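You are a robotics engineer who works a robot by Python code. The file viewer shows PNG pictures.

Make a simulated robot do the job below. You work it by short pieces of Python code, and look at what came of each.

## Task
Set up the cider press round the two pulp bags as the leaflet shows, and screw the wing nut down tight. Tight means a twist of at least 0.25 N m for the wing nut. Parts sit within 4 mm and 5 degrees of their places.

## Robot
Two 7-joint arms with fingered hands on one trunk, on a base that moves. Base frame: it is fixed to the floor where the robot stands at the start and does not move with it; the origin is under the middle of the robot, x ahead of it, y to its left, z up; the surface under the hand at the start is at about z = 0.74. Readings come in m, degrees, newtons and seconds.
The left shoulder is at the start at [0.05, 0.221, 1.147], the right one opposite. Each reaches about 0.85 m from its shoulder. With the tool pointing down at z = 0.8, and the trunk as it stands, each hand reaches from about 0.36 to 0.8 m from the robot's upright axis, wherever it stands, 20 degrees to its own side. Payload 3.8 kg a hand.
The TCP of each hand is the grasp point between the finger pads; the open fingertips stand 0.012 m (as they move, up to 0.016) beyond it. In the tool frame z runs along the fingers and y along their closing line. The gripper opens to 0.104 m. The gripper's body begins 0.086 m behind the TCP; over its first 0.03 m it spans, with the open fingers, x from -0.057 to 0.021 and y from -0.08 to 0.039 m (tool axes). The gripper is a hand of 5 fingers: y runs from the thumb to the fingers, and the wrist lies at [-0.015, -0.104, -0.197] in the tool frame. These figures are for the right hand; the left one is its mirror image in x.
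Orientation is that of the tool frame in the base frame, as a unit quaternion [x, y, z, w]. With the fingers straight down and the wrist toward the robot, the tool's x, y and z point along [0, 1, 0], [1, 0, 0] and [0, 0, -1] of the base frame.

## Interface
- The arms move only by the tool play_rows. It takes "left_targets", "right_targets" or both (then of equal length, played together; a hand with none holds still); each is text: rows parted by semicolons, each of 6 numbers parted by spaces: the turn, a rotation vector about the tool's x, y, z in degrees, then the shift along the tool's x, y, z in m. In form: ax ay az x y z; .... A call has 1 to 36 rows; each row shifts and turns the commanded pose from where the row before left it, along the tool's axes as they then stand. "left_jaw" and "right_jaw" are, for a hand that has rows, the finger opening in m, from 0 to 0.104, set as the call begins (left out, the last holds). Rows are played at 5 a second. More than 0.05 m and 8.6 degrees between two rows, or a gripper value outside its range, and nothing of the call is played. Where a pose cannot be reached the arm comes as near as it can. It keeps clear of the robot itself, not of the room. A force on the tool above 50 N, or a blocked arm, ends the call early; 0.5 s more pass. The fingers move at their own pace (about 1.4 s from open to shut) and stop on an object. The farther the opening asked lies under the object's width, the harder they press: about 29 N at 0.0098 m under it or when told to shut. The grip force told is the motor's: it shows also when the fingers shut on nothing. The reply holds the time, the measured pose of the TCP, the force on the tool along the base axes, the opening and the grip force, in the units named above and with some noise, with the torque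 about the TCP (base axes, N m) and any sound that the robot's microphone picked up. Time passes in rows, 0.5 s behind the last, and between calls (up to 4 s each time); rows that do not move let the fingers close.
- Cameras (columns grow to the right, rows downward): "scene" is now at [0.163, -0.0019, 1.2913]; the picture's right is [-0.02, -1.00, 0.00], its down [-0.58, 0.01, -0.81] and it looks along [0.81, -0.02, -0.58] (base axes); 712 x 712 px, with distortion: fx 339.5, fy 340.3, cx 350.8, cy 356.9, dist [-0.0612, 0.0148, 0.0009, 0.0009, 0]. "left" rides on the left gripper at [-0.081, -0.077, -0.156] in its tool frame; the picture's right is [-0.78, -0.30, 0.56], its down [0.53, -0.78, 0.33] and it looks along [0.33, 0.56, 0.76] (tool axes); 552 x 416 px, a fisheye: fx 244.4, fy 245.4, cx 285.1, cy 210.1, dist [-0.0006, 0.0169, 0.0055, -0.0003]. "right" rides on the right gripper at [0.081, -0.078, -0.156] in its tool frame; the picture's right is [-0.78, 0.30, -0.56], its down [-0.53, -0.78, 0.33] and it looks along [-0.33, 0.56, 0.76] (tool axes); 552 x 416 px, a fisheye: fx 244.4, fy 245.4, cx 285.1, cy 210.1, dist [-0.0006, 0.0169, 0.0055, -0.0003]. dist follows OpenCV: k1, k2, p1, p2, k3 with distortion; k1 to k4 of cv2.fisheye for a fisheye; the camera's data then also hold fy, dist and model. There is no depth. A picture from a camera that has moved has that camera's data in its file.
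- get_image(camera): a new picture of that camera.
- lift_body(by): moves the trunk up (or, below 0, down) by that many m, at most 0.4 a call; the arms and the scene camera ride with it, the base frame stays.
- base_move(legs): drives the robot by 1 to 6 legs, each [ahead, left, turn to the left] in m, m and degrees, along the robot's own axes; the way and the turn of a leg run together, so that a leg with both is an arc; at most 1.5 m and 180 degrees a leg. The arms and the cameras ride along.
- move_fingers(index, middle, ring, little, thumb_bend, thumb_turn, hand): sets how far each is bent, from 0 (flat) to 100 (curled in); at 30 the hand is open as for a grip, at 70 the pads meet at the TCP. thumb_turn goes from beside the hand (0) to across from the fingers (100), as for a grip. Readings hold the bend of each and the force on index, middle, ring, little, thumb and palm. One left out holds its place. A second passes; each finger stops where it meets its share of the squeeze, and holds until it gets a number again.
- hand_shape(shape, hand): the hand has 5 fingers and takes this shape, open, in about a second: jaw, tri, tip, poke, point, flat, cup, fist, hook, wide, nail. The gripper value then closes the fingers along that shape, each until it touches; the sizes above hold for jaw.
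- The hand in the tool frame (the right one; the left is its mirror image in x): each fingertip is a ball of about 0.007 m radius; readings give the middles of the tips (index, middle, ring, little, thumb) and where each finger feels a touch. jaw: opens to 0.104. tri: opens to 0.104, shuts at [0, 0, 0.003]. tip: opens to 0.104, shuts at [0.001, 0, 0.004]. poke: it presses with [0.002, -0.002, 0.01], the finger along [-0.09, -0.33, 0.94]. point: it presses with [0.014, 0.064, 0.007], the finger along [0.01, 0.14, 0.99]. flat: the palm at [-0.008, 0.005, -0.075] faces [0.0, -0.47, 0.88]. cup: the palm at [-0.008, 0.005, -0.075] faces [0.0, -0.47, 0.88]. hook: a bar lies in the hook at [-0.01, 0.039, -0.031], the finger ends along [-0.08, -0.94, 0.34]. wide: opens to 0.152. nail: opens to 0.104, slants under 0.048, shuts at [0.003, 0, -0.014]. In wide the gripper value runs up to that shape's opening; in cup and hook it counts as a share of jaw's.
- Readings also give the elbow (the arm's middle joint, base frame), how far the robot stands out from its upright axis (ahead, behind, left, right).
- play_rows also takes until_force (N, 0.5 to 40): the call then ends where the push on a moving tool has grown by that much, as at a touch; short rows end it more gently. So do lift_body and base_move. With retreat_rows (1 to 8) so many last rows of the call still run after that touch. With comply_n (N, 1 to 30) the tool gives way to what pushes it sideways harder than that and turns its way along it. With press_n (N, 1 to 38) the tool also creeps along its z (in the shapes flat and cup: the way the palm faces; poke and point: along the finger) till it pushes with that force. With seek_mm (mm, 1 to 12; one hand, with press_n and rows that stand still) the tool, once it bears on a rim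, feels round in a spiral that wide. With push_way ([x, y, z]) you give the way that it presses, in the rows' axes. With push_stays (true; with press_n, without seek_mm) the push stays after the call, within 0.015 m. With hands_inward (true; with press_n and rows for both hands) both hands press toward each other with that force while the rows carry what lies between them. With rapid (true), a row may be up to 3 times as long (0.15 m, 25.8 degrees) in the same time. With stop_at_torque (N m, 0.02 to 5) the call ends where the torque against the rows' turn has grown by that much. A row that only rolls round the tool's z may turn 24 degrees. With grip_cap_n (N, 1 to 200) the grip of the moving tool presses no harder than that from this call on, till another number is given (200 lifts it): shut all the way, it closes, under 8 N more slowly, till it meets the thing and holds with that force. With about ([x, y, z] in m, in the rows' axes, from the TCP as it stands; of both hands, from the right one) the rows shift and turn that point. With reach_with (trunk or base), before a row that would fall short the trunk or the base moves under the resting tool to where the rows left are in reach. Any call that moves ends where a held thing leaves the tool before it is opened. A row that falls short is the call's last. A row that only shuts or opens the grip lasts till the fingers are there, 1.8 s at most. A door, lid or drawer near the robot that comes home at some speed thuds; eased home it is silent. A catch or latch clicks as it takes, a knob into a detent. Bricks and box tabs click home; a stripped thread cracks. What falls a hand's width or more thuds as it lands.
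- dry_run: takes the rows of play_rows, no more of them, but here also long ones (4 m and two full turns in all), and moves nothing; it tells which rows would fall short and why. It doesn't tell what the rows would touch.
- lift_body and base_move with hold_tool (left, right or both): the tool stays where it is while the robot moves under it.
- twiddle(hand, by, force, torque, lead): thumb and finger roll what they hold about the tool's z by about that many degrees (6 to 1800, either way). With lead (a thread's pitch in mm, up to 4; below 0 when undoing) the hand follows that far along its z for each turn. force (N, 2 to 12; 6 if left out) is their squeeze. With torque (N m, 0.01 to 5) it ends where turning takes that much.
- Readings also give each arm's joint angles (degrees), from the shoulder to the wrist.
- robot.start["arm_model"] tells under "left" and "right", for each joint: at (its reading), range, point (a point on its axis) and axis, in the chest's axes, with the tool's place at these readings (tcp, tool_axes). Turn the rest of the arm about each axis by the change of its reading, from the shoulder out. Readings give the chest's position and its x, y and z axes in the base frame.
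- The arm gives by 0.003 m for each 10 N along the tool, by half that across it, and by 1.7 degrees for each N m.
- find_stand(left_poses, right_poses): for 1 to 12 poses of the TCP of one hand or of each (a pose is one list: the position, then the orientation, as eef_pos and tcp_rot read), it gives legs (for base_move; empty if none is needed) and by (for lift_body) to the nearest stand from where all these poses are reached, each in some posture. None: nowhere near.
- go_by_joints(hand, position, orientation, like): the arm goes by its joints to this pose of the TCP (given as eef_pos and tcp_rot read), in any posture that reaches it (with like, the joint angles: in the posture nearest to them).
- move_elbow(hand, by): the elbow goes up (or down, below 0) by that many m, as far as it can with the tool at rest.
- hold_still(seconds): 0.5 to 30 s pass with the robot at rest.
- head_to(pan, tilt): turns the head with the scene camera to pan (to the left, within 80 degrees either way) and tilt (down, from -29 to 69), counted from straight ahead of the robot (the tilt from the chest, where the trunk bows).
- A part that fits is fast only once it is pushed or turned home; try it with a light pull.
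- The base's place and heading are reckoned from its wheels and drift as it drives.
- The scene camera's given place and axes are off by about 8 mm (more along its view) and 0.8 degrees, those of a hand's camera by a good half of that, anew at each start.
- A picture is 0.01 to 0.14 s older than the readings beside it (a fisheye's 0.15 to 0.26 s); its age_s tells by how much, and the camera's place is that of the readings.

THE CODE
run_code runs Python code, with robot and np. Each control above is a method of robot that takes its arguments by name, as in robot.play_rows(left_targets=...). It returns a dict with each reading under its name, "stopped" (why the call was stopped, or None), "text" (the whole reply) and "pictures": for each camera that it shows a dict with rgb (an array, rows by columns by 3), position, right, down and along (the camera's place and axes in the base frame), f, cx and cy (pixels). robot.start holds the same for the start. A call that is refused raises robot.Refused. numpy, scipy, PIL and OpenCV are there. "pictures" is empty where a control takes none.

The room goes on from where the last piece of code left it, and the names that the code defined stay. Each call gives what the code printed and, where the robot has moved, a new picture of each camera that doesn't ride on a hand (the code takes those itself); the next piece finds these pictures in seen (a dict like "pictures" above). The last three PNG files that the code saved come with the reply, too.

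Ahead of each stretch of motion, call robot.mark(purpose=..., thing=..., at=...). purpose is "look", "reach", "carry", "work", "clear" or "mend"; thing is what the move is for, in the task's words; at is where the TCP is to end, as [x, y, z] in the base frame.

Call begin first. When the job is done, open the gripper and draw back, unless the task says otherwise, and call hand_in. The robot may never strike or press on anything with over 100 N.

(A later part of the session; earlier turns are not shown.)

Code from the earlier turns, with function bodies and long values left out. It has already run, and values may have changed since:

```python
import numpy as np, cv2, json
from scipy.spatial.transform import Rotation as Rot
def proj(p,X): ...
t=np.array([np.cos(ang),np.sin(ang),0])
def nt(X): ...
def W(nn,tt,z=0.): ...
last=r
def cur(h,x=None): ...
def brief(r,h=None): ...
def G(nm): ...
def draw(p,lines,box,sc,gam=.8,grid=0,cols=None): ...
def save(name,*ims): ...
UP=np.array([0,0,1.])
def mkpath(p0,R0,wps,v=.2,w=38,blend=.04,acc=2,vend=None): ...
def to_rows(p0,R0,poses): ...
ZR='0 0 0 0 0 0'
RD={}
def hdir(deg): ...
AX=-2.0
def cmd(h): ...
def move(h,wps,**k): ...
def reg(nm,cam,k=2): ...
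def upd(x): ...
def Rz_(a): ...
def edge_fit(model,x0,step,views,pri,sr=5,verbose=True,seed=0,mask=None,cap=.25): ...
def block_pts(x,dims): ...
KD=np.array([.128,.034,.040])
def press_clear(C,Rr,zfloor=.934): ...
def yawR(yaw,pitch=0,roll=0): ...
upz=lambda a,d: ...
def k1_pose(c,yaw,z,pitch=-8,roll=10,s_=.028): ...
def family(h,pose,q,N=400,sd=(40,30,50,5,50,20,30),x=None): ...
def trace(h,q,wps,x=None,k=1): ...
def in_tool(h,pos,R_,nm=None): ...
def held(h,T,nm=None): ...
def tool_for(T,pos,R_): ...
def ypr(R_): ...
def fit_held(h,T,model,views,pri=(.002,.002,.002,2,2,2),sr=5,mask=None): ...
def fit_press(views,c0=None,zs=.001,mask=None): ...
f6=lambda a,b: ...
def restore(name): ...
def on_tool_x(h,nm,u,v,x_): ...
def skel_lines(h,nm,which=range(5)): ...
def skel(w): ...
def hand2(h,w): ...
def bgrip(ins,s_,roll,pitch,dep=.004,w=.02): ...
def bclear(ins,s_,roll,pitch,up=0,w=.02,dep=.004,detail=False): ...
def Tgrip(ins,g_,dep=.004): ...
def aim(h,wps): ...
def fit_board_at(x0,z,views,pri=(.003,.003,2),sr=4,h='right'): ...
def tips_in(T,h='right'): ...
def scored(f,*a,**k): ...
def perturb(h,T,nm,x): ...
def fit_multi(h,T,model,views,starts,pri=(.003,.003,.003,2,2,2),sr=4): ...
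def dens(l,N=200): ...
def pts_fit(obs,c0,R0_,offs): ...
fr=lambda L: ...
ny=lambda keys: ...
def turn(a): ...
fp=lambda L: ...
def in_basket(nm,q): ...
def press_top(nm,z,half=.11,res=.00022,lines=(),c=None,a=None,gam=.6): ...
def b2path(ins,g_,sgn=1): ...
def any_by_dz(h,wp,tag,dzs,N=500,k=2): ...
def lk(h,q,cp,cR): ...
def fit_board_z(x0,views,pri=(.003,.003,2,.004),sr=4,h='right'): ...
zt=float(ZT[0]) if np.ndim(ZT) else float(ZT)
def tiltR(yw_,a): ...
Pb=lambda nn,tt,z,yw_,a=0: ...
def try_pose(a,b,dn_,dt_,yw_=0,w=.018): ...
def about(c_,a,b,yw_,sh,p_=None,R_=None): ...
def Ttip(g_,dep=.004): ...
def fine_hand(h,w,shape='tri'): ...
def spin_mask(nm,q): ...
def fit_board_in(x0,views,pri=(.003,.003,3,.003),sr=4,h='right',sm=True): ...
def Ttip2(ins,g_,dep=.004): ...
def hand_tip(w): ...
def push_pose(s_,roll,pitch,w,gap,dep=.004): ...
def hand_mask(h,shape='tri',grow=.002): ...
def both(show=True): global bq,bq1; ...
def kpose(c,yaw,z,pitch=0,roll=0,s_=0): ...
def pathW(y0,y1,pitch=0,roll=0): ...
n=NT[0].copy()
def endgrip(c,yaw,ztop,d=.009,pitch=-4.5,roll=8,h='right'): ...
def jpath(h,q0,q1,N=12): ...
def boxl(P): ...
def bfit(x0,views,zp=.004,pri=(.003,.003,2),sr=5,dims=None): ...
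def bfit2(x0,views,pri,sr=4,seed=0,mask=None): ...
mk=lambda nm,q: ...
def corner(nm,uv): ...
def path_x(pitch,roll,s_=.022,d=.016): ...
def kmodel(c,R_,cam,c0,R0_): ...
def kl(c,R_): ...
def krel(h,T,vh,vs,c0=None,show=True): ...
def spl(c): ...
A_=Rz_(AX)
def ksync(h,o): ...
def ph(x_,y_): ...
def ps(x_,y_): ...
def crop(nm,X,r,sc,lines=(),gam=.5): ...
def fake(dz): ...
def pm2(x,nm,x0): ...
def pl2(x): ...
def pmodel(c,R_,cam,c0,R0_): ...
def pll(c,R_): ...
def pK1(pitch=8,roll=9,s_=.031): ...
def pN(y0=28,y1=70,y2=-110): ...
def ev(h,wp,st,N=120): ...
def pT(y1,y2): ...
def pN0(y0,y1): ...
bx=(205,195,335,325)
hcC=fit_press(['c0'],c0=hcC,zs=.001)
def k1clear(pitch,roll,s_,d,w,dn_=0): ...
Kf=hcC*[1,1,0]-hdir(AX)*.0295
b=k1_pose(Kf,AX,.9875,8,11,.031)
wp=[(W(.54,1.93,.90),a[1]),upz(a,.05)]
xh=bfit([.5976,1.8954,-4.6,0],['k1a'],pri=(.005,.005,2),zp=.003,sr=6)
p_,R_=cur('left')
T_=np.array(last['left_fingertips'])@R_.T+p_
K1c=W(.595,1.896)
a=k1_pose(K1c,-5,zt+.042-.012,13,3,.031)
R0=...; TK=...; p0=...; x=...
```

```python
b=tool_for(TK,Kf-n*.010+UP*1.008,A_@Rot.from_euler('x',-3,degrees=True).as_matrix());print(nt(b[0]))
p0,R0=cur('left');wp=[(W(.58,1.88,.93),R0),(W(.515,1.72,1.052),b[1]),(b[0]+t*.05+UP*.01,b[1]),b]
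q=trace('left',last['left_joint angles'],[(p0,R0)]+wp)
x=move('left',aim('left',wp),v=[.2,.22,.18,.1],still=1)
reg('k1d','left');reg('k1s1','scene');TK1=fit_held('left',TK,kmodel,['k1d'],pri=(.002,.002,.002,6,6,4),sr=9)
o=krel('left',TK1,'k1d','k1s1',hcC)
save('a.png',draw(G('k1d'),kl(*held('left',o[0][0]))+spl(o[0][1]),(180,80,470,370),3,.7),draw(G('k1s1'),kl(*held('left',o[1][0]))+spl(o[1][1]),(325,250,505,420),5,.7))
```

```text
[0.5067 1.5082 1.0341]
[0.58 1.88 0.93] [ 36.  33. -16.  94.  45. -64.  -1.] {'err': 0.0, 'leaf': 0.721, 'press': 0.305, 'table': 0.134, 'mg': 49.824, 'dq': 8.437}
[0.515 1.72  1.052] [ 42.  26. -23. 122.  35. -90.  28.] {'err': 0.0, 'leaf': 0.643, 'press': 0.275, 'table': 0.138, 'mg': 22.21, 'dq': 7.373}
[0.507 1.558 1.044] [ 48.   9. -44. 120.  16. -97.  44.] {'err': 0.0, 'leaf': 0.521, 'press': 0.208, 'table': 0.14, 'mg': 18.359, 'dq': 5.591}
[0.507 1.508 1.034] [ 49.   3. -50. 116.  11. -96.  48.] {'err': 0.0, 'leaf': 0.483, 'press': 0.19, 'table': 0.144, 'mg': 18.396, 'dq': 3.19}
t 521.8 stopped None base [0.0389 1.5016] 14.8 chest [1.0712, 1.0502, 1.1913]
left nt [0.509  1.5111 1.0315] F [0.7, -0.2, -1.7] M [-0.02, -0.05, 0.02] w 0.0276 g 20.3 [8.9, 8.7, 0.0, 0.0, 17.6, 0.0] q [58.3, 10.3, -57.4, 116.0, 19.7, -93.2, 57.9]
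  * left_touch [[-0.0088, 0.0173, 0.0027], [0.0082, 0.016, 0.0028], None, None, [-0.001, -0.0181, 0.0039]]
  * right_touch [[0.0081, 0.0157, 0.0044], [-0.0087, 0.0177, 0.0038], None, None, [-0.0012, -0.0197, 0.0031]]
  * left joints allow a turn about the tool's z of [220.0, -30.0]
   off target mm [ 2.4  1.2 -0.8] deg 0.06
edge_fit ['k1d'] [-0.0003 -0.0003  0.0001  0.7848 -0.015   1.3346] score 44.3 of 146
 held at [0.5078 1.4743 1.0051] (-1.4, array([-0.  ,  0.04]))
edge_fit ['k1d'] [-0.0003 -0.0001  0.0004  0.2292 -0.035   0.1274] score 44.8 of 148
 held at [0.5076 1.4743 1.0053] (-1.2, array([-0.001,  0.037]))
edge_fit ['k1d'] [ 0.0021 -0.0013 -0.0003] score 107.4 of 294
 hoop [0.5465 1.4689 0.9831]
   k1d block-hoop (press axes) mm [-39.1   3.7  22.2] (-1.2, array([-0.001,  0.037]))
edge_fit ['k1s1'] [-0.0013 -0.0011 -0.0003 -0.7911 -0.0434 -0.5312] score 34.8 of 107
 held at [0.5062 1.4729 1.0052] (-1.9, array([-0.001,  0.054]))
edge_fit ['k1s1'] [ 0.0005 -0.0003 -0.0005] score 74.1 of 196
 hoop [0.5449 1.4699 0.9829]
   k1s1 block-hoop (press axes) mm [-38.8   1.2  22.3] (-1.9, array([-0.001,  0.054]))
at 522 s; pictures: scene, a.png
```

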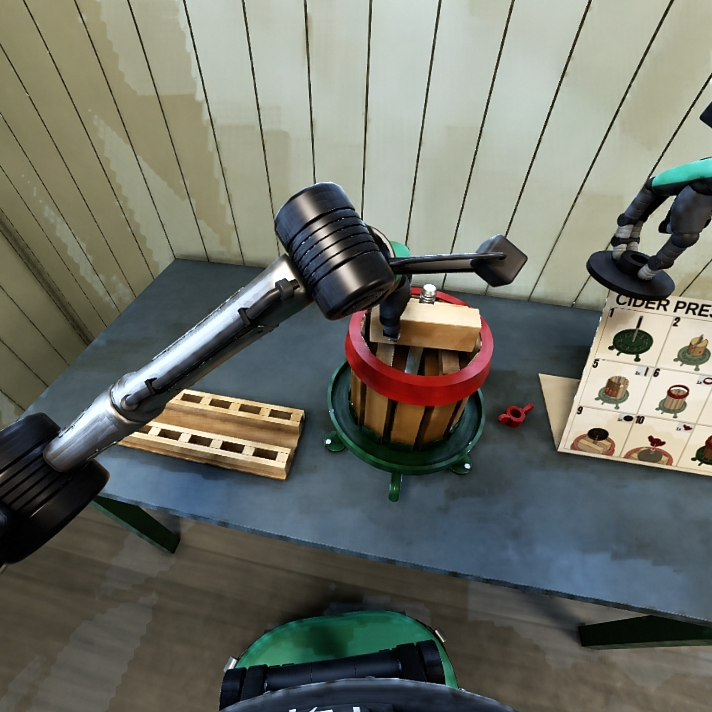

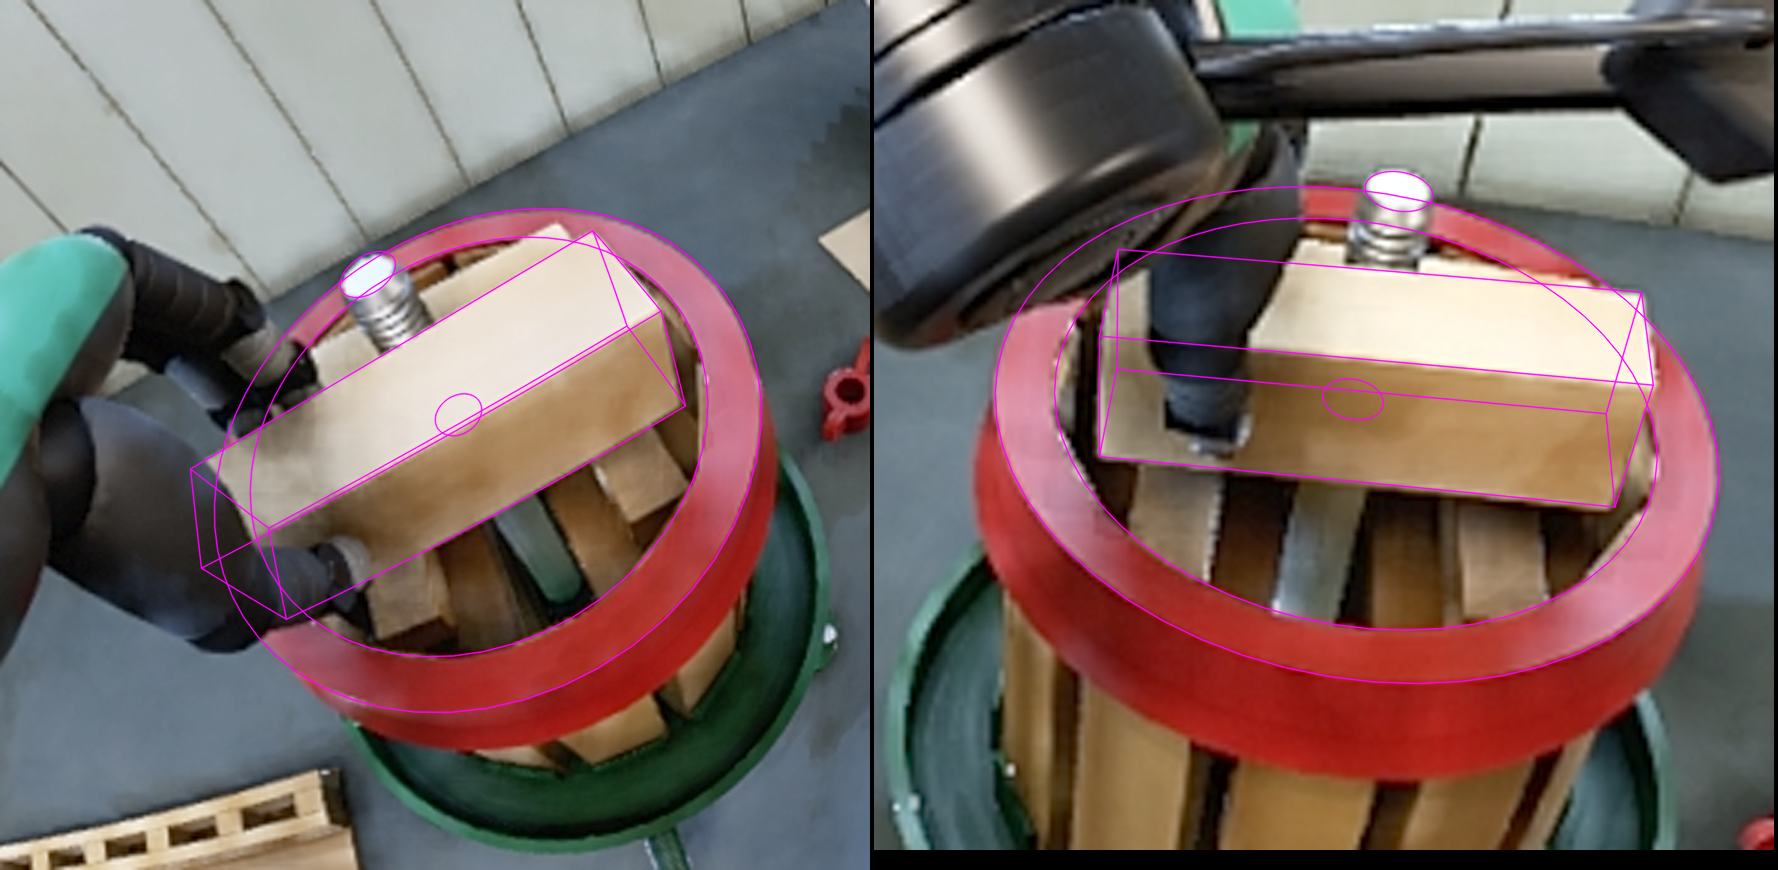

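```python
TK,hc=ksync('left',o)
def hclear(pose,w,hc):
    C,Rr,nmz=hand2('left',w);H=(C@pose[1].T+pose[0]-hc+UP*.983)@A_;a_,b_,_=press_clear(H,Rr);c_=np.linalg.norm(np.maximum(0,abs(H-[.030,0,.9795])-[.017,.064,.02]),axis=1)-Rr
    return [(nmz[v.argmin()],round(float(v.min())*1e3,1)) for v in (a_,b_,c_)]
fin=tool_for(TK,hc+A_@np.array([-.0292,0,-.026]),A_);print(hclear(fin,.03,hc),hclear(fin,.041,hc),(A_.T@fin[1]).round(2))
tg=tool_for(TK,hc+A_@np.array([-.0295,0,.004]),A_@Rot.from_euler('x',-.5,degrees=True).as_matrix())
x=move('left',aim('left',[(tg[0]+UP*.008,tg[1]),tg]),v=.04,w=15,still=1,until_force=4)
reg('k1e','left');reg('k1s2','scene');o=krel('left',TK,'k1e','k1s2',hc)
save('a.png',draw(G('k1e'),kl(*held('left',o[0][0]))+spl(o[0][1]),(180,80,470,370),3,.7),draw(G('k1s2'),kl(*held('left',o[1][0]))+spl(o[1][1]),(325,250,505,420),5,.7))
```

```text
[('th1', 5.8), ('idx1', 10.1), ('mid1', 4.4)] [('th1', 1.8), ('idx0', 10.0), ('mid1', 1.2)] [[ 0.02  0.98  0.21]
 [ 0.99  0.01 -0.11]
 [-0.11  0.21 -0.97]]
t 523.4 stopped None base [0.0389 1.5016] 14.8 chest [1.0713, 1.0502, 1.1913]
left nt [0.5174 1.506  1.0145] F [0.3, -0.3, -1.9] M [0.01, -0.01, 0.01] w 0.0276 g 19.7 [9.0, 8.6, 0.0, 0.0, 17.6, 0.0] q [58.1, 9.8, -59.3, 113.0, 18.5, -90.6, 56.3]
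  * left_touch [[-0.009, 0.0179, 0.0035], [0.0087, 0.0156, 0.0029], None, None, [-0.0005, -0.0175, 0.0039]]
  * right_touch [[0.0082, 0.0163, 0.0039], [-0.009, 0.018, 0.0028], None, None, [-0.0012, -0.0198, 0.0028]]
  * left joints allow a turn about the tool's z of [220.0, -40.0]
   off target mm [ 0.8 -0.2 -0.6] deg 0.05
edge_fit ['k1e'] [-0.0004 -0.0003 -0.0002  0.185  -0.1643  0.0902] score 44.5 of 148
 held at [0.5152 1.47   0.9868] (-2.5, array([-0.004,  0.005]))
edge_fit ['k1e'] [-0.0012  0.0011  0.0003] score 119.4 of 322
 hoop [0.5453 1.4712 0.9834]
   k1e block-hoop (press axes) mm [-30.1  -2.5   3.3] (-2.5, array([-0.004,  0.005]))
edge_fit ['k1s2'] [-0.0005 -0.0006  0.     -0.0569 -0.0492 -0.3142] score 34.4 of 104
 held at [0.5147 1.4697 0.9871] (-2.9, array([-0.002,  0.009]))
edge_fit ['k1s2'] [-0.0018  0.0001  0.0003] score 73.3 of 192
 hoop [0.5447 1.4702 0.9834]
   k1s2 block-hoop (press axes) mm [-29.9  -1.9   3.7] (-2.9, array([-0.002,  0.009]))
at 523 s; pictures: scene, a.png
```

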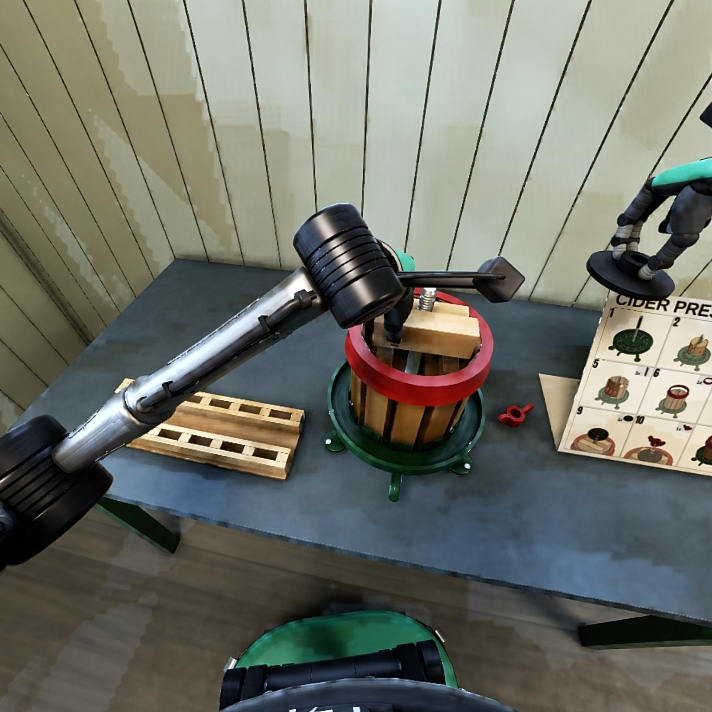

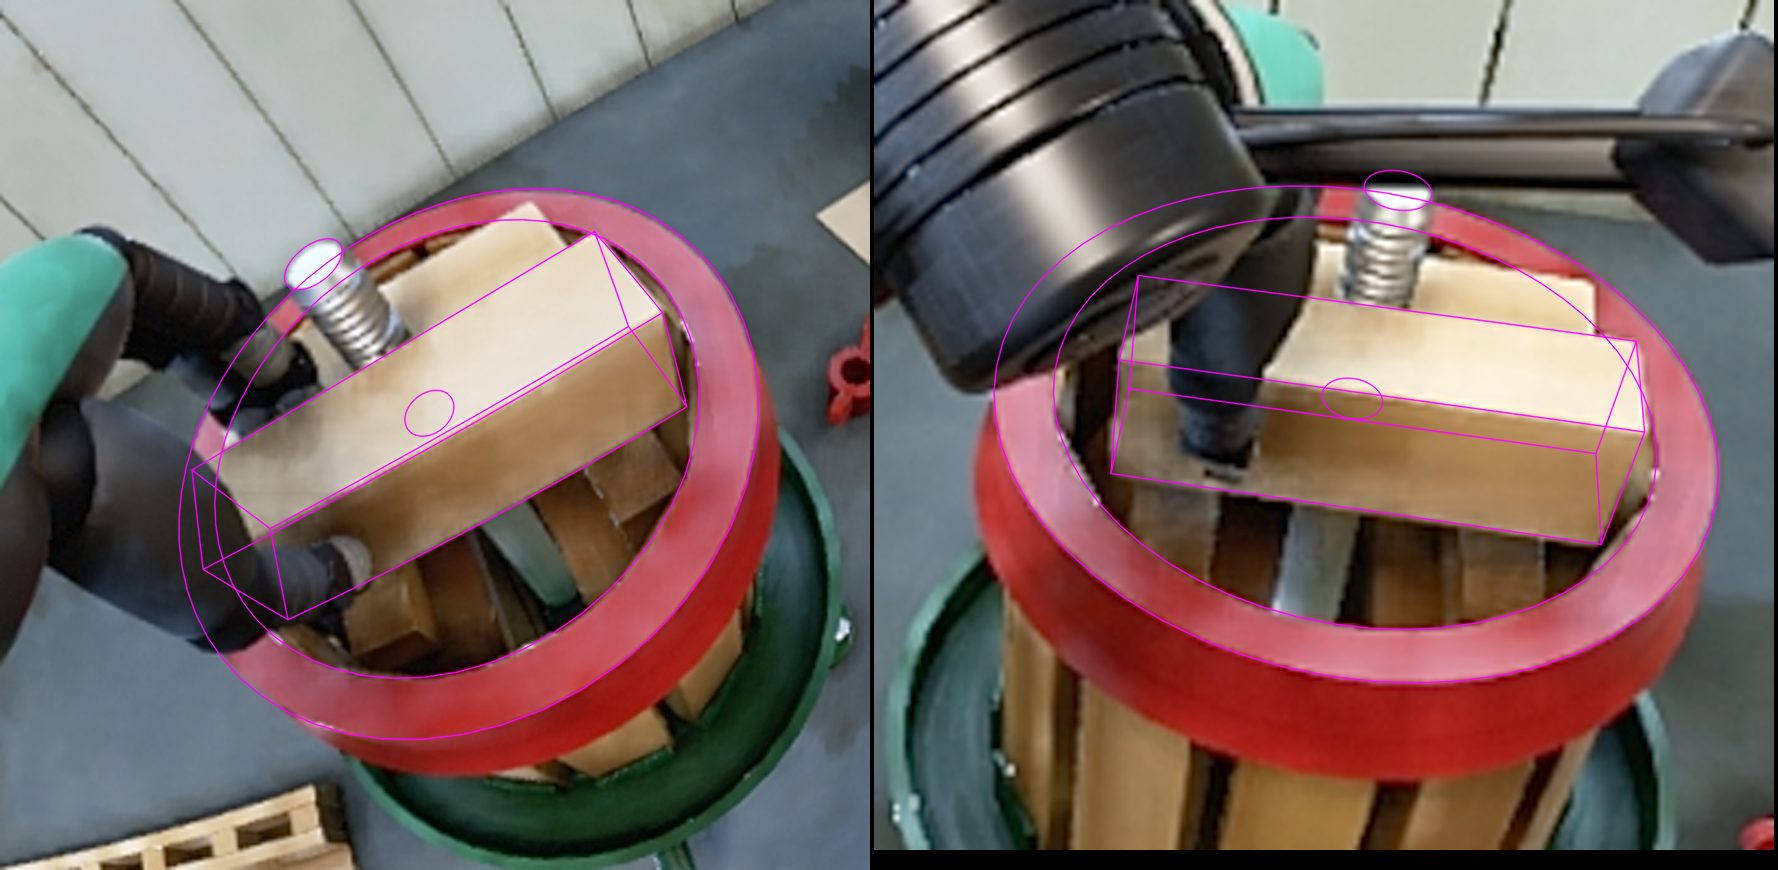

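```python
TK,hc=ksync('left',o)
wp=[tool_for(TK,hc+A_@np.array([-.029,0,z_]),A_) for z_ in (.002,-.012,-.031)]
x=move('left',aim('left',wp),v=[.012,.02,.02],w=10,until_force=4.5)
reg('k1f','left');reg('k1s3','scene');o=krel('left',TK,'k1f','k1s3',hc)
save('a.png',draw(G('k1f'),kl(*held('left',o[0][0]))+spl(o[0][1]),(180,80,470,370),3,.7),draw(G('k1s3'),kl(*held('left',o[1][0]))+spl(o[1][1]),(325,250,505,420),5,.7))
```

```text
t 526.3 stopped stopped in row 12 (left hand): the force on the tool changed by as much as was asked; the commanded pose now lies on the row's line, as far along as the tool got base [0.0389 1.5015] 14.8 chest [1.0708, 1.0503, 1.1912]
left nt [0.5179 1.5065 0.9886] F [-0.5, -0.1, 1.0] M [0.02, 0.02, 0.01] w 0.0273 g 19.8 [9.9, 8.6, 0.0, 0.0, 18.7, 0.1] q [55.6, 10.9, -61.1, 112.4, 16.2, -87.9, 56.5]
  * left_touch [[-0.0096, 0.017, 0.0029], [0.0083, 0.0155, 0.0021], None, None, [-0.0009, -0.0187, 0.0037]]
  * right_touch [[0.0067, 0.0163, 0.0038], [-0.008, 0.0174, 0.0034], None, None, [0.0001, -0.0195, 0.0026]]
  * left joints allow a turn about the tool's z of [220.0, -40.0]
  * stopped in row 12 (left hand) the force on the tool changed by as much as was asked; the commanded pose now lies on the row's line, as far along as the tool got
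   off target mm [-0.  -1.5  8. ] deg 0.1
edge_fit ['k1f'] [ 0.0001  0.      0.001  -0.2583  0.5724  0.7014] score 49.1 of 148
 held at [0.5157 1.4705 0.9618] (-2.0, array([0.01 , 0.005]))
edge_fit ['k1f'] [ 0.0002 -0.0005  0.0005] score 131.5 of 350
 hoop [0.5455 1.4704 0.9837]
   k1f block-hoop (press axes) mm [-29.8  -1.2 -21.9] (-2.0, array([0.01 , 0.005]))
edge_fit ['k1s3'] [-0.0004 -0.0001  0.     -1.0461  0.1297  0.314 ] score 32.0 of 98
 held at [0.5153 1.47   0.9613] (-2.4, array([0.003, 0.019]))
edge_fit ['k1s3'] [-0.0001  0.0002 -0.0008] score 63.4 of 165
 hoop [0.5452 1.471  0.9824]
   k1s3 block-hoop (press axes) mm [-29.8  -2.4 -21.1] (-2.4, array([0.003, 0.019]))
at 526 s; pictures: scene, a.png
```

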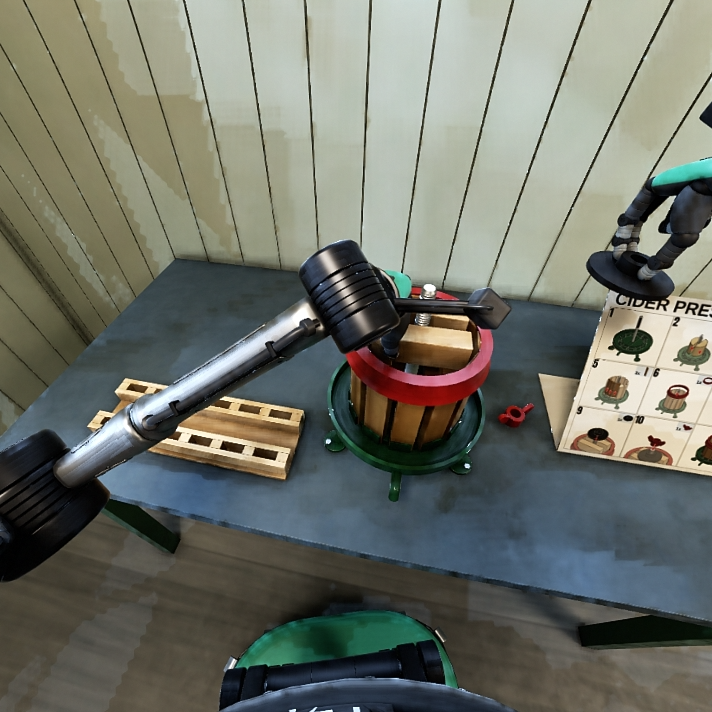

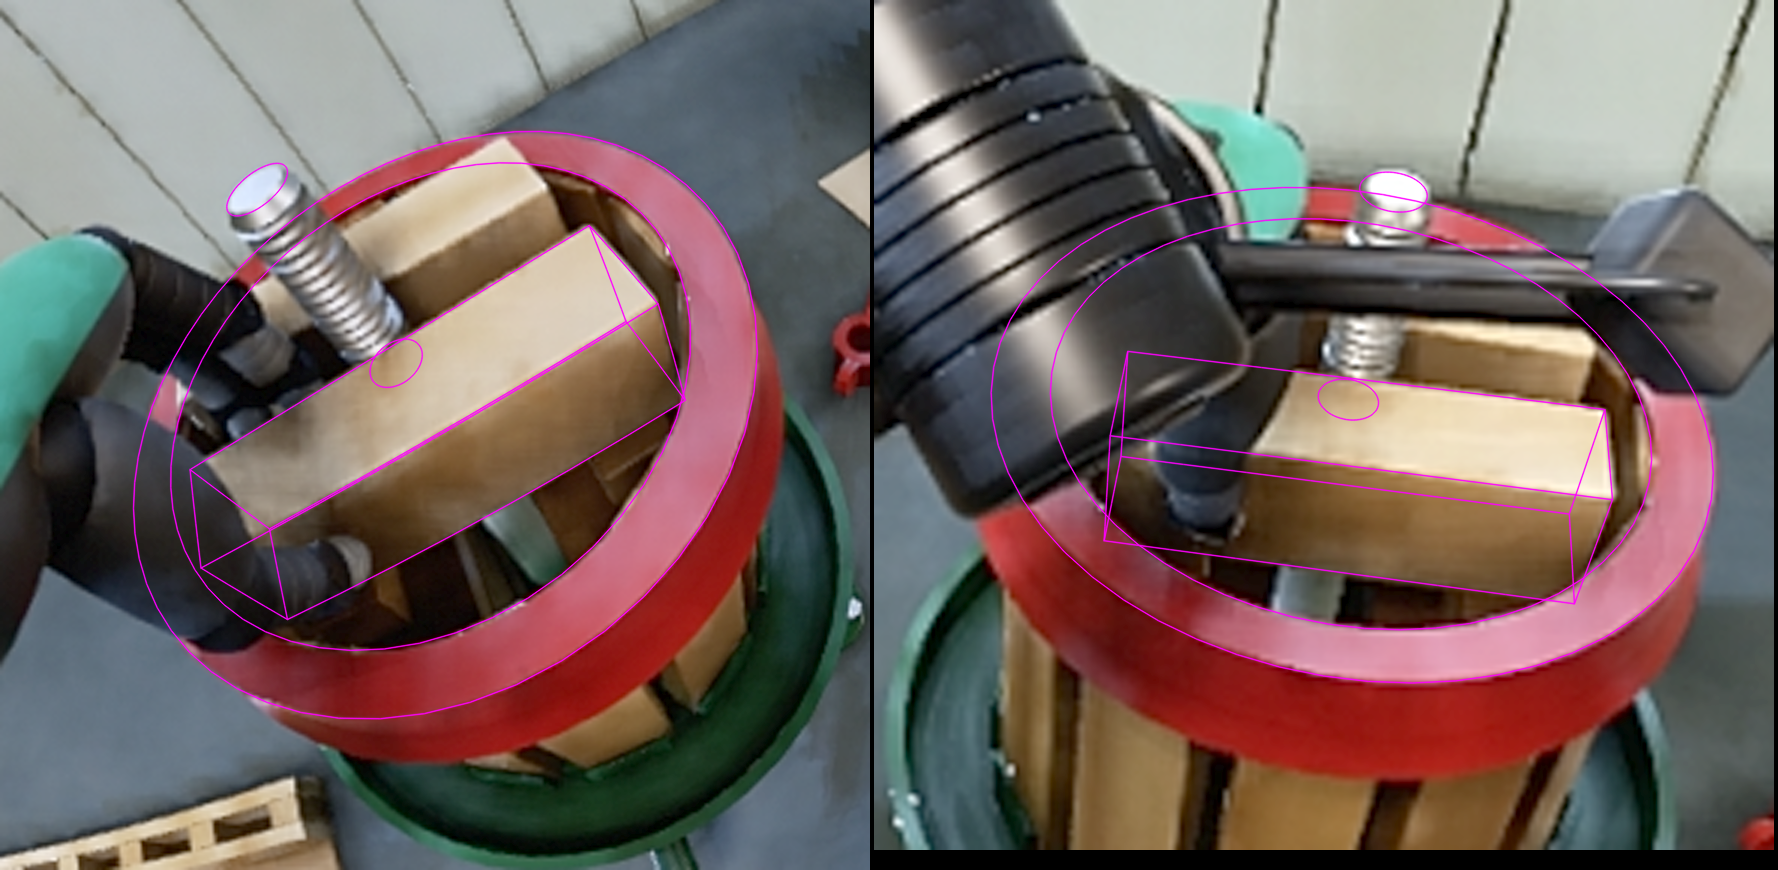

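```python
p0,R0=cmd('left');p1=p0+t*.0014-UP*.001
x=move('left',[(p1,R0)],v=.006,quiet=True);print(x['left_contact_force'])
robot.mark(purpose='clear',thing='block',at=list(W(.42,1.72,1.08)))
p0,R0=cmd('left');p1=p0+UP*.003
x=upd(robot.play_rows(left_targets=';'.join(to_rows(p0,R0,[(p0,R0),(p0+UP*.001,R0),(p1,R0),(p1,R0)])),left_jaw=.0405));brief(x,'left');print(x['left_fingertips'])
reg('k1g','left');reg('k1s4','scene')
save('a.png',draw(G('k1g'),[],(180,80,470,370),3,.7),draw(G('k1s4'),[],(325,250,505,420),5,.7))
```

```text
[-0.5, -0.7, 2.2]
t 529.3 stopped None base [0.0389 1.5016] 14.8 chest [1.0711, 1.0503, 1.1913]
left nt [0.5185 1.5088 0.9905] F [-0.7, -0.8, 0.6] M [0.02, 0.01, 0.02] w 0.0411 g 0.2 [0.0, 0.0, 0.0, 0.1, 0.0, 0.0] q [55.7, 11.1, -60.8, 112.7, 16.4, -88.1, 56.3]
  * right_touch [[0.0072, 0.0172, 0.0039], [-0.0078, 0.0187, 0.004], None, None, [-0.0007, -0.0191, 0.0035]]
  * left joints allow a turn about the tool's z of [220.0, -40.0]
[[-0.0096, 0.0273, 0.004], [0.0085, 0.028, 0.0036], [0.024, -0.0077, -0.056], [0.0358, -0.0084, -0.0619], [0.0003, -0.027, 0.003]]
at 529 s; pictures: scene, a.png
```

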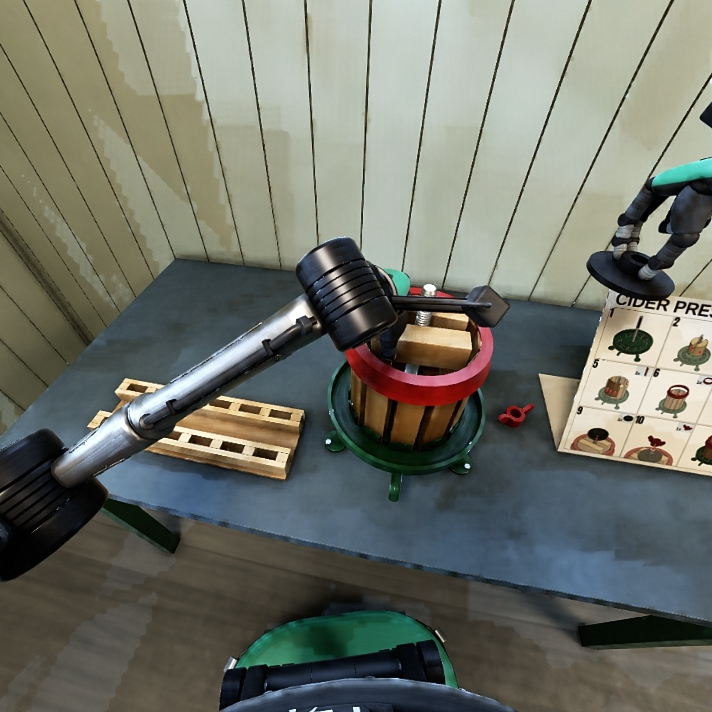

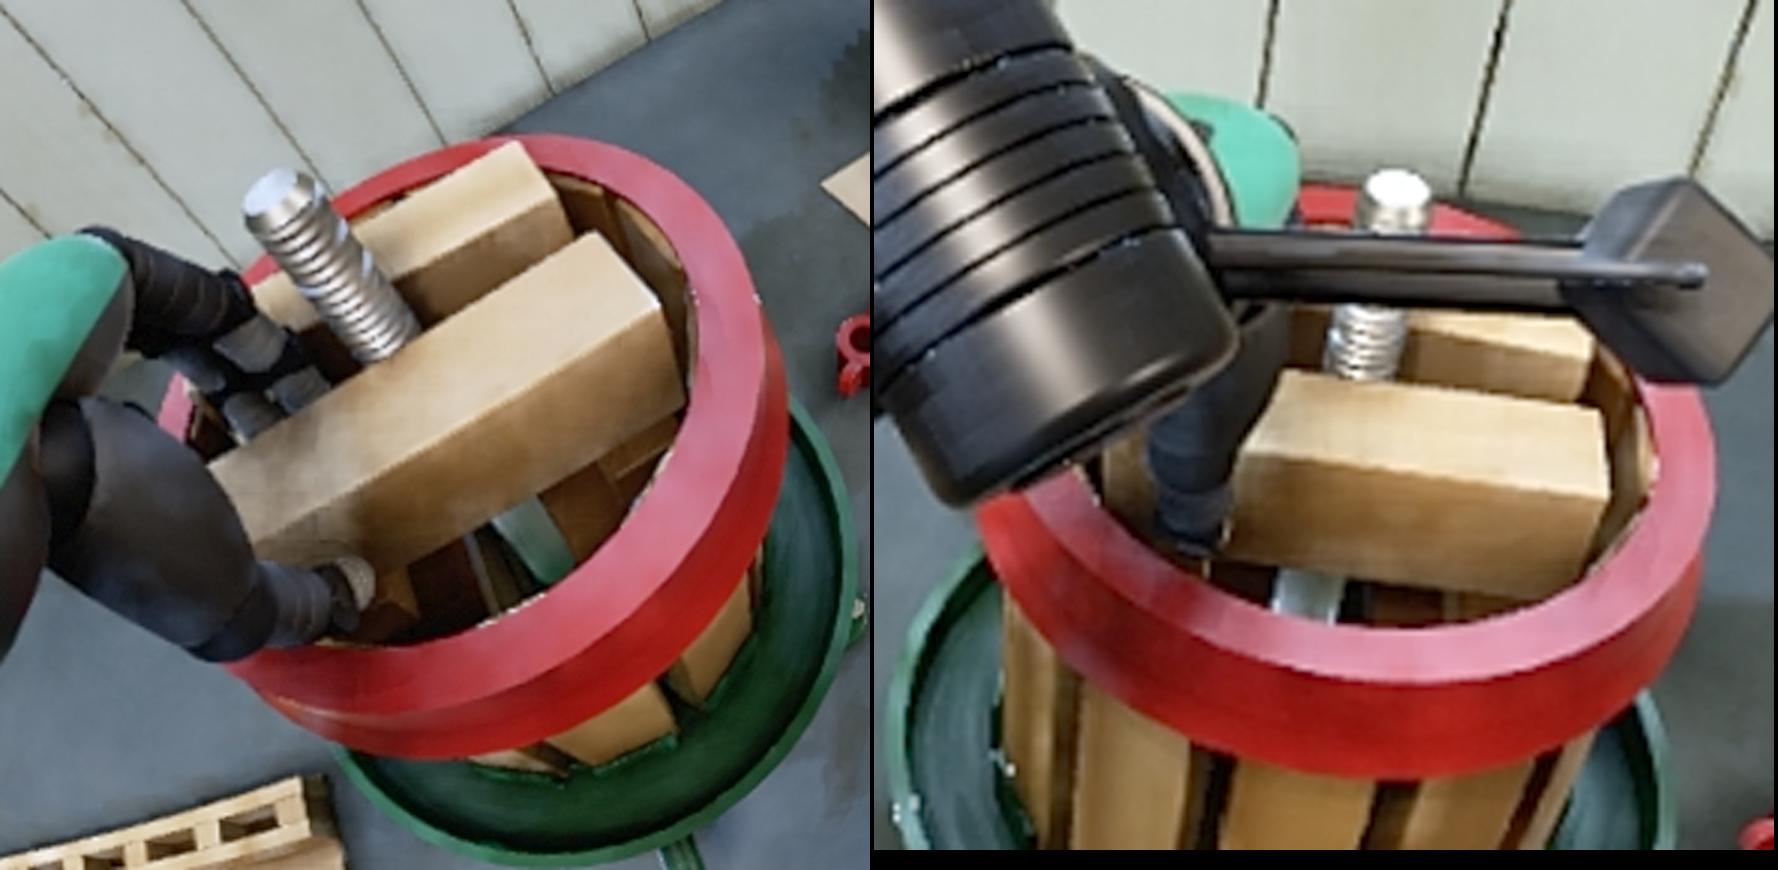

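```python
SPT=hcC*[1,1,0]+UP*1.0545
def camview(h,pose,X):
    g=G('k1g' if h=='left' else 'pl8');p_,R_=cur(h,RD['k1g' if h=='left' else 'pl8']);Q_=pose[1]@R_.T;g2=dict(g)
    g2['position']=pose[0]+Q_@(np.array(g['position'])-p_)
    for k in ('right','down','along'): g2[k]=Q_@np.array(g[k])
    return nt(g2['position']).round(3),proj(g2,np.array([X]))[0].round()
p0,R0=cur('left')
for pose in [(W(.53,1.70,1.03),yawR(-20,20,15)),(W(.56,1.70,1.02),yawR(-30,25,10)),(W(.58,1.72,1.0),yawR(-30,20,15)),(W(.58,1.72,1.0),yawR(-10,10,25))]:
    print(camview('left',pose,SPT));trace('left',last['left_joint angles'],[(p0+UP*.06+t*.01,R0),pose])
pr,Rr_=cur('right');print(np.degrees(np.arctan2(Rr_[:,1]@t,Rr_[:,1]@n)))
for yaw in (20,40,60):
    pose=(SPT+UP*.035,yawR(yaw));print(yaw,camview('right',pose,SPT));trace('right',last['right_joint angles'],[(pr,Rr_),pose,upz(pose,-.065)])
```

```text
(array([0.383, 1.701, 1.164]), array([439.,  95.]))
[0.53 1.7  1.03] [ 45.  42. -33. 116.  59. -60.  21.] {'err': 0.0, 'leaf': 0.529, 'press': 0.205, 'table': 0.177, 'mg': 24.083, 'dq': 12.616}
(array([0.401, 1.719, 1.137]), array([428.,  79.]))
[0.56 1.7  1.02] [ 49.  42. -38. 107.  69. -51.   3.] {'err': 0.0, 'leaf': 0.527, 'press': 0.199, 'table': 0.18, 'mg': 26.959, 'dq': 18.975}
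(array([0.436, 1.746, 1.134]), array([450.,  65.]))
[0.58 1.72 1.  ] [ 51.  37. -36.  96.  75. -57.  -5.] {'err': 0.0, 'leaf': 0.519, 'press': 0.197, 'table': 0.18, 'mg': 28.938, 'dq': 16.869}
(array([0.463, 1.724, 1.161]), array([516., 117.]))
[0.58 1.72 1.  ] [ 49.  33. -32.  98.  61. -66.  22.] {'err': 0.0, 'leaf': 0.516, 'press': 0.197, 'table': 0.173, 'mg': 27.413, 'dq': 12.004}
6.719706092101529
20 (array([0.439, 1.52 , 1.25 ]), array([263., 261.]))
[0.544 1.47  1.09 ] [-19. 137.  35. 122.  92. -48.  64.] {'err': 0.001, 'leaf': 0.318, 'press': 0.21, 'table': 0.342, 'mg': 10.377, 'dq': 25.476}
[0.544 1.47  1.024] [-25. 139.  31. 125.  78. -42.  76.] {'err': 0.0, 'leaf': 0.362, 'press': 0.156, 'table': 0.342, 'mg': 7.973, 'dq': 7.291}
40 (array([0.428, 1.481, 1.25 ]), array([263., 261.]))
[0.544 1.47  1.09 ] [-21. 130.  36. 120. 103. -42.  33.] {'err': 0.001, 'leaf': 0.314, 'press': 0.211, 'table': 0.342, 'mg': 16.88, 'dq': 19.916}
[0.544 1.47  1.024] [-26. 132.  30. 122.  90. -33.  42.] {'err': 0.0, 'leaf': 0.322, 'press': 0.156, 'table': 0.342, 'mg': 14.511, 'dq': 6.723}
60 (array([0.432, 1.441, 1.25 ]), array([263., 261.]))
[0.544 1.47  1.09 ] [-27. 126.  39. 114. 120. -42.  -3.] {'err': 0.001, 'leaf': 0.31, 'press': 0.214, 'table': 0.342, 'mg': 20.718, 'dq': 14.634}
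[0.544 1.47  1.024] [-32. 127.  34. 116. 113. -33.  -0.] {'err': 0.0, 'leaf': 0.282, 'press': 0.156, 'table': 0.342, 'mg': 19.787, 'dq': 4.803}
at 529 s; pictures: none, as the robot has not moved
```

```python
for yaw in (40,70):
    pose=(SPT+UP*.04,yawR(yaw));p0r,R0r=cmd('right');rows=to_rows(p0r,R0r,mkpath(p0r,R0r,[pose,upz(pose,-.07)],.17))
    o_=robot.dry_run(right_targets=';'.join(rows));print(o_['text'][:900]);print([k for k in o_])
    Q,cp,cR,el=family('right',pose,[60,60,-40,110,70,-70,30],N=600,sd=(50,40,60,5,50,25,40));o2=np.argsort(Q[:,2])
    for i in o2[::max(1,len(o2)//14)]: print('   ',Q[i].round(),nt(el[i]).round(2))
print(nt(np.array(last['right_elbow'])))
```

```text
every row is in reach
right fingertips at the last pose, as now bent (base frame): [[1.434, 0.686, 1.02], [1.435, 0.669, 1.02], [1.407, 0.655, 1.089], [1.405, 0.643, 1.094], [1.389, 0.68, 1.021]]
['stopped', 'text', 'every row is in reach', 'right fingertips at the last pose, as now bent (base frame)', 'pictures']
    [ 161.   48. -146.  119.  105.  -41.   31.] [0.3  1.12 1.36]
    [ 121.   63. -100.  119.   86.  -64.   34.] [0.34 1.09 1.25]
    [106.  64. -83. 119.  82. -70.  34.] [0.35 1.1  1.22]
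    [ 94.  62. -70. 119.  79. -75.  33.] [0.35 1.1  1.19]
    [ 84.  60. -58. 119.  76. -80.  32.] [0.36 1.11 1.17]
    [ 76.  57. -49. 119.  72. -85.  30.] [0.37 1.12 1.14]
    [ 71.  54. -43. 119.  70. -88.  29.] [0.37 1.13 1.13]
    [ 67.  51. -38. 119.  68. -91.  28.] [0.37 1.14 1.11]
    [ 65.  49. -35. 119.  66. -93.  27.] [0.37 1.14 1.1 ]
    [ 61.  46. -31. 119.  63. -96.  26.] [0.37 1.15 1.09]
    [  58.   42.  -27.  119.   60. -100.   24.] [0.37 1.17 1.07]
    [  55.   35.  -21.  119.   55. -105.   20.] [0.37 1.19 1.05]
    [  52.   29.  -16.  119.   49. -111.   16.] [0.37 1.22 1.03]
    [-18. 133.  32. 119. 107. -39.  30.] [0.29 1.13 1.37]
    [-33. 122.  51. 119.  95. -52.  34.] [0.32 1.1  1.31]
every row is in reach
right fingertips at the last pose, as now bent (base frame): [[1.428, 0.696, 1.021], [1.438, 0.682, 1.021], [1.421, 0.655, 1.09], [1.425, 0.644, 1.095], [1.392, 0.668, 1.022]]
['stopped', 'text', 'every row is in reach', 'right fingertips at the last pose, as now bent (base frame)', 'pictures']
    [ 148.   55. -136.  110.  127.  -47.  -19.] [0.32 1.11 1.32]
    [117.  63. -97. 110. 109. -61.  -9.] [0.34 1.1  1.24]
    [104.  63. -82. 110. 104. -66.  -8.] [0.35 1.1  1.21]
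    [ 93.  62. -69. 110.  99. -71.  -7.] [0.36 1.1  1.19]
    [ 81.  59. -56. 110.  94. -77.  -6.] [0.36 1.11 1.16]
    [ 74.  56. -46. 110.  91. -81.  -6.] [0.37 1.12 1.14]
    [ 68.  52. -38. 110.  87. -86.  -6.] [0.37 1.13 1.12]
    [ 66.  50. -35. 110.  85. -88.  -6.] [0.37 1.14 1.11]
    [ 64.  48. -32. 110.  83. -90.  -6.] [0.37 1.15 1.1 ]
    [ 61.  45. -28. 110.  81. -93.  -7.] [0.37 1.16 1.09]
    [ 58.  40. -23. 110.  77. -98.  -8.] [0.38 1.17 1.07]
    [  55.   33.  -17.  110.   71. -104.  -10.] [0.38 1.2  1.05]
    [  53.   24.  -10.  110.   63. -112.  -13.] [0.37 1.24 1.03]
    [-24. 130.  34. 110. 137. -42. -25.] [0.31 1.12 1.35]
    [-36. 123.  50. 110. 124. -49. -17.] [0.32 1.1  1.31]
[0.2432 1.0275 1.1473]
at 529 s; pictures: scene
```

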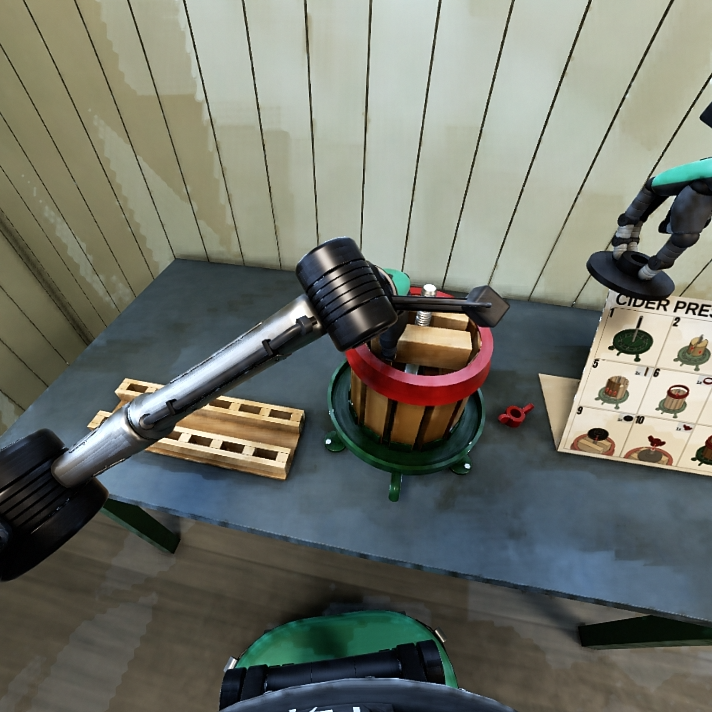

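```python
p0,R0=cmd('left');pk=(W(.55,1.73,1.03),yawR(-25,22,12));robot.mark(purpose='clear',thing='block',at=list(pk[0]))
x=move('left',[(p0+UP*.012,R0),(p0+UP*.04+t*.004,R0),(p0+UP*.06+t*.06,R0),pk],v=[.04,.1,.15,.2],still=1)
reg('c1','scene');reg('c1l','left');reg('c1r','right')
def kfit(c,R_,views,pri=(.002,.002,.002,1.5,1.5,2),mask=None):
    def mk(x): Q_=Rot.from_rotvec(np.radians(x[3]*n+x[4]*t+x[5]*UP)).as_matrix();return c+x[0]*n+x[1]*t+x[2]*UP,Q_@R_
    x=edge_fit(lambda x,nm,x0:kmodel(*mk(x),G(nm)['position'],c,R_),np.zeros(6),[.001]*3+[.5]*3,views,pri,4,mask=mask);return mk(x)
h1=fit_press(['c1'],c0=hcC);h2=fit_press(['c1l'],c0=hcC,zs=.003);BL=[]
for sg in (1,-1):
    c,R_=kfit(h1+A_@np.array([sg*.0295,0,-.023]),A_,['c1']);print('scene',(A_.T@(c-h1)*1e3).round(1),ypr(R_));BL+=kl(c,R_)
BL2=[]
for sg in (1,-1):
    c,R_=kfit(h2+A_@np.array([sg*.0295,0,-.023]),A_,['c1l']);print('left',(A_.T@(c-h2)*1e3).round(1),ypr(R_));BL2+=kl(c,R_)
u=proj(G('c1l'),np.array([hcC]))[0].astype(int)
save('a.png',draw(G('c1'),BL,(335,270,505,420),5,.7),draw(G('c1l'),BL2,(max(0,u[0]-110),max(0,u[1]-110),min(552,u[0]+110),u[1]+110),4,.7))
```

```text
t 532.8 stopped None base [0.0389 1.5016] 14.8 chest [1.0712, 1.0503, 1.1912]
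left nt [0.5518 1.7292 1.0306] F [-0.3, 0.8, -0.2] M [0.03, 0.02, 0.01] w 0.041 g 0.0 [0.1, 0.0, 0.1, 0.0, 0.0, 0.0] q [45.0, 41.7, -29.9, 109.3, 66.2, -58.4, 6.9]
  * right_touch [[0.0077, 0.0162, 0.0036], [-0.008, 0.0175, 0.0037], None, None, [-0.0002, -0.0189, 0.003]]
  * left joints allow a turn about the tool's z of [170.0, -160.0]
   off target mm [ 1.8 -0.8  0.6] deg 0.33
edge_fit ['c1'] [ 0.     -0.0003  0.0004] score 86.7 of 227
 hoop [0.5444 1.4699 0.9838]
edge_fit ['c1l'] [ 0.0022  0.0031 -0.0009] score 78.1 of 206
 hoop [0.5466 1.4732 0.9825]
edge_fit ['c1'] [ 0.0004  0.002   0.0014  0.6854 -0.014  -1.7685] score 24.7 of 106
scene [ 29.8   2.  -21.6] (-4.4, array([-0.   , -0.012]))
edge_fit ['c1'] [ 0.0005  0.0006  0.0006 -0.5166  0.0174  0.7018] score 39.9 of 118
scene [-29.1   0.7 -22.4] (-1.9, array([0.   , 0.009]))
edge_fit ['c1l'] [ 0.0017 -0.0001  0.0007  0.1047  0.4191 -3.2621] score 25.6 of 105
left [ 31.2  -0.  -22.3] (-5.9, array([ 0.007, -0.002]))
edge_fit ['c1l'] [-0.     -0.0001  0.0001 -0.2058  0.1762  0.8004] score 32.4 of 111
left [-29.5  -0.1 -22.9] (-1.8, array([0.003, 0.004]))
at 533 s; pictures: scene, a.png
```

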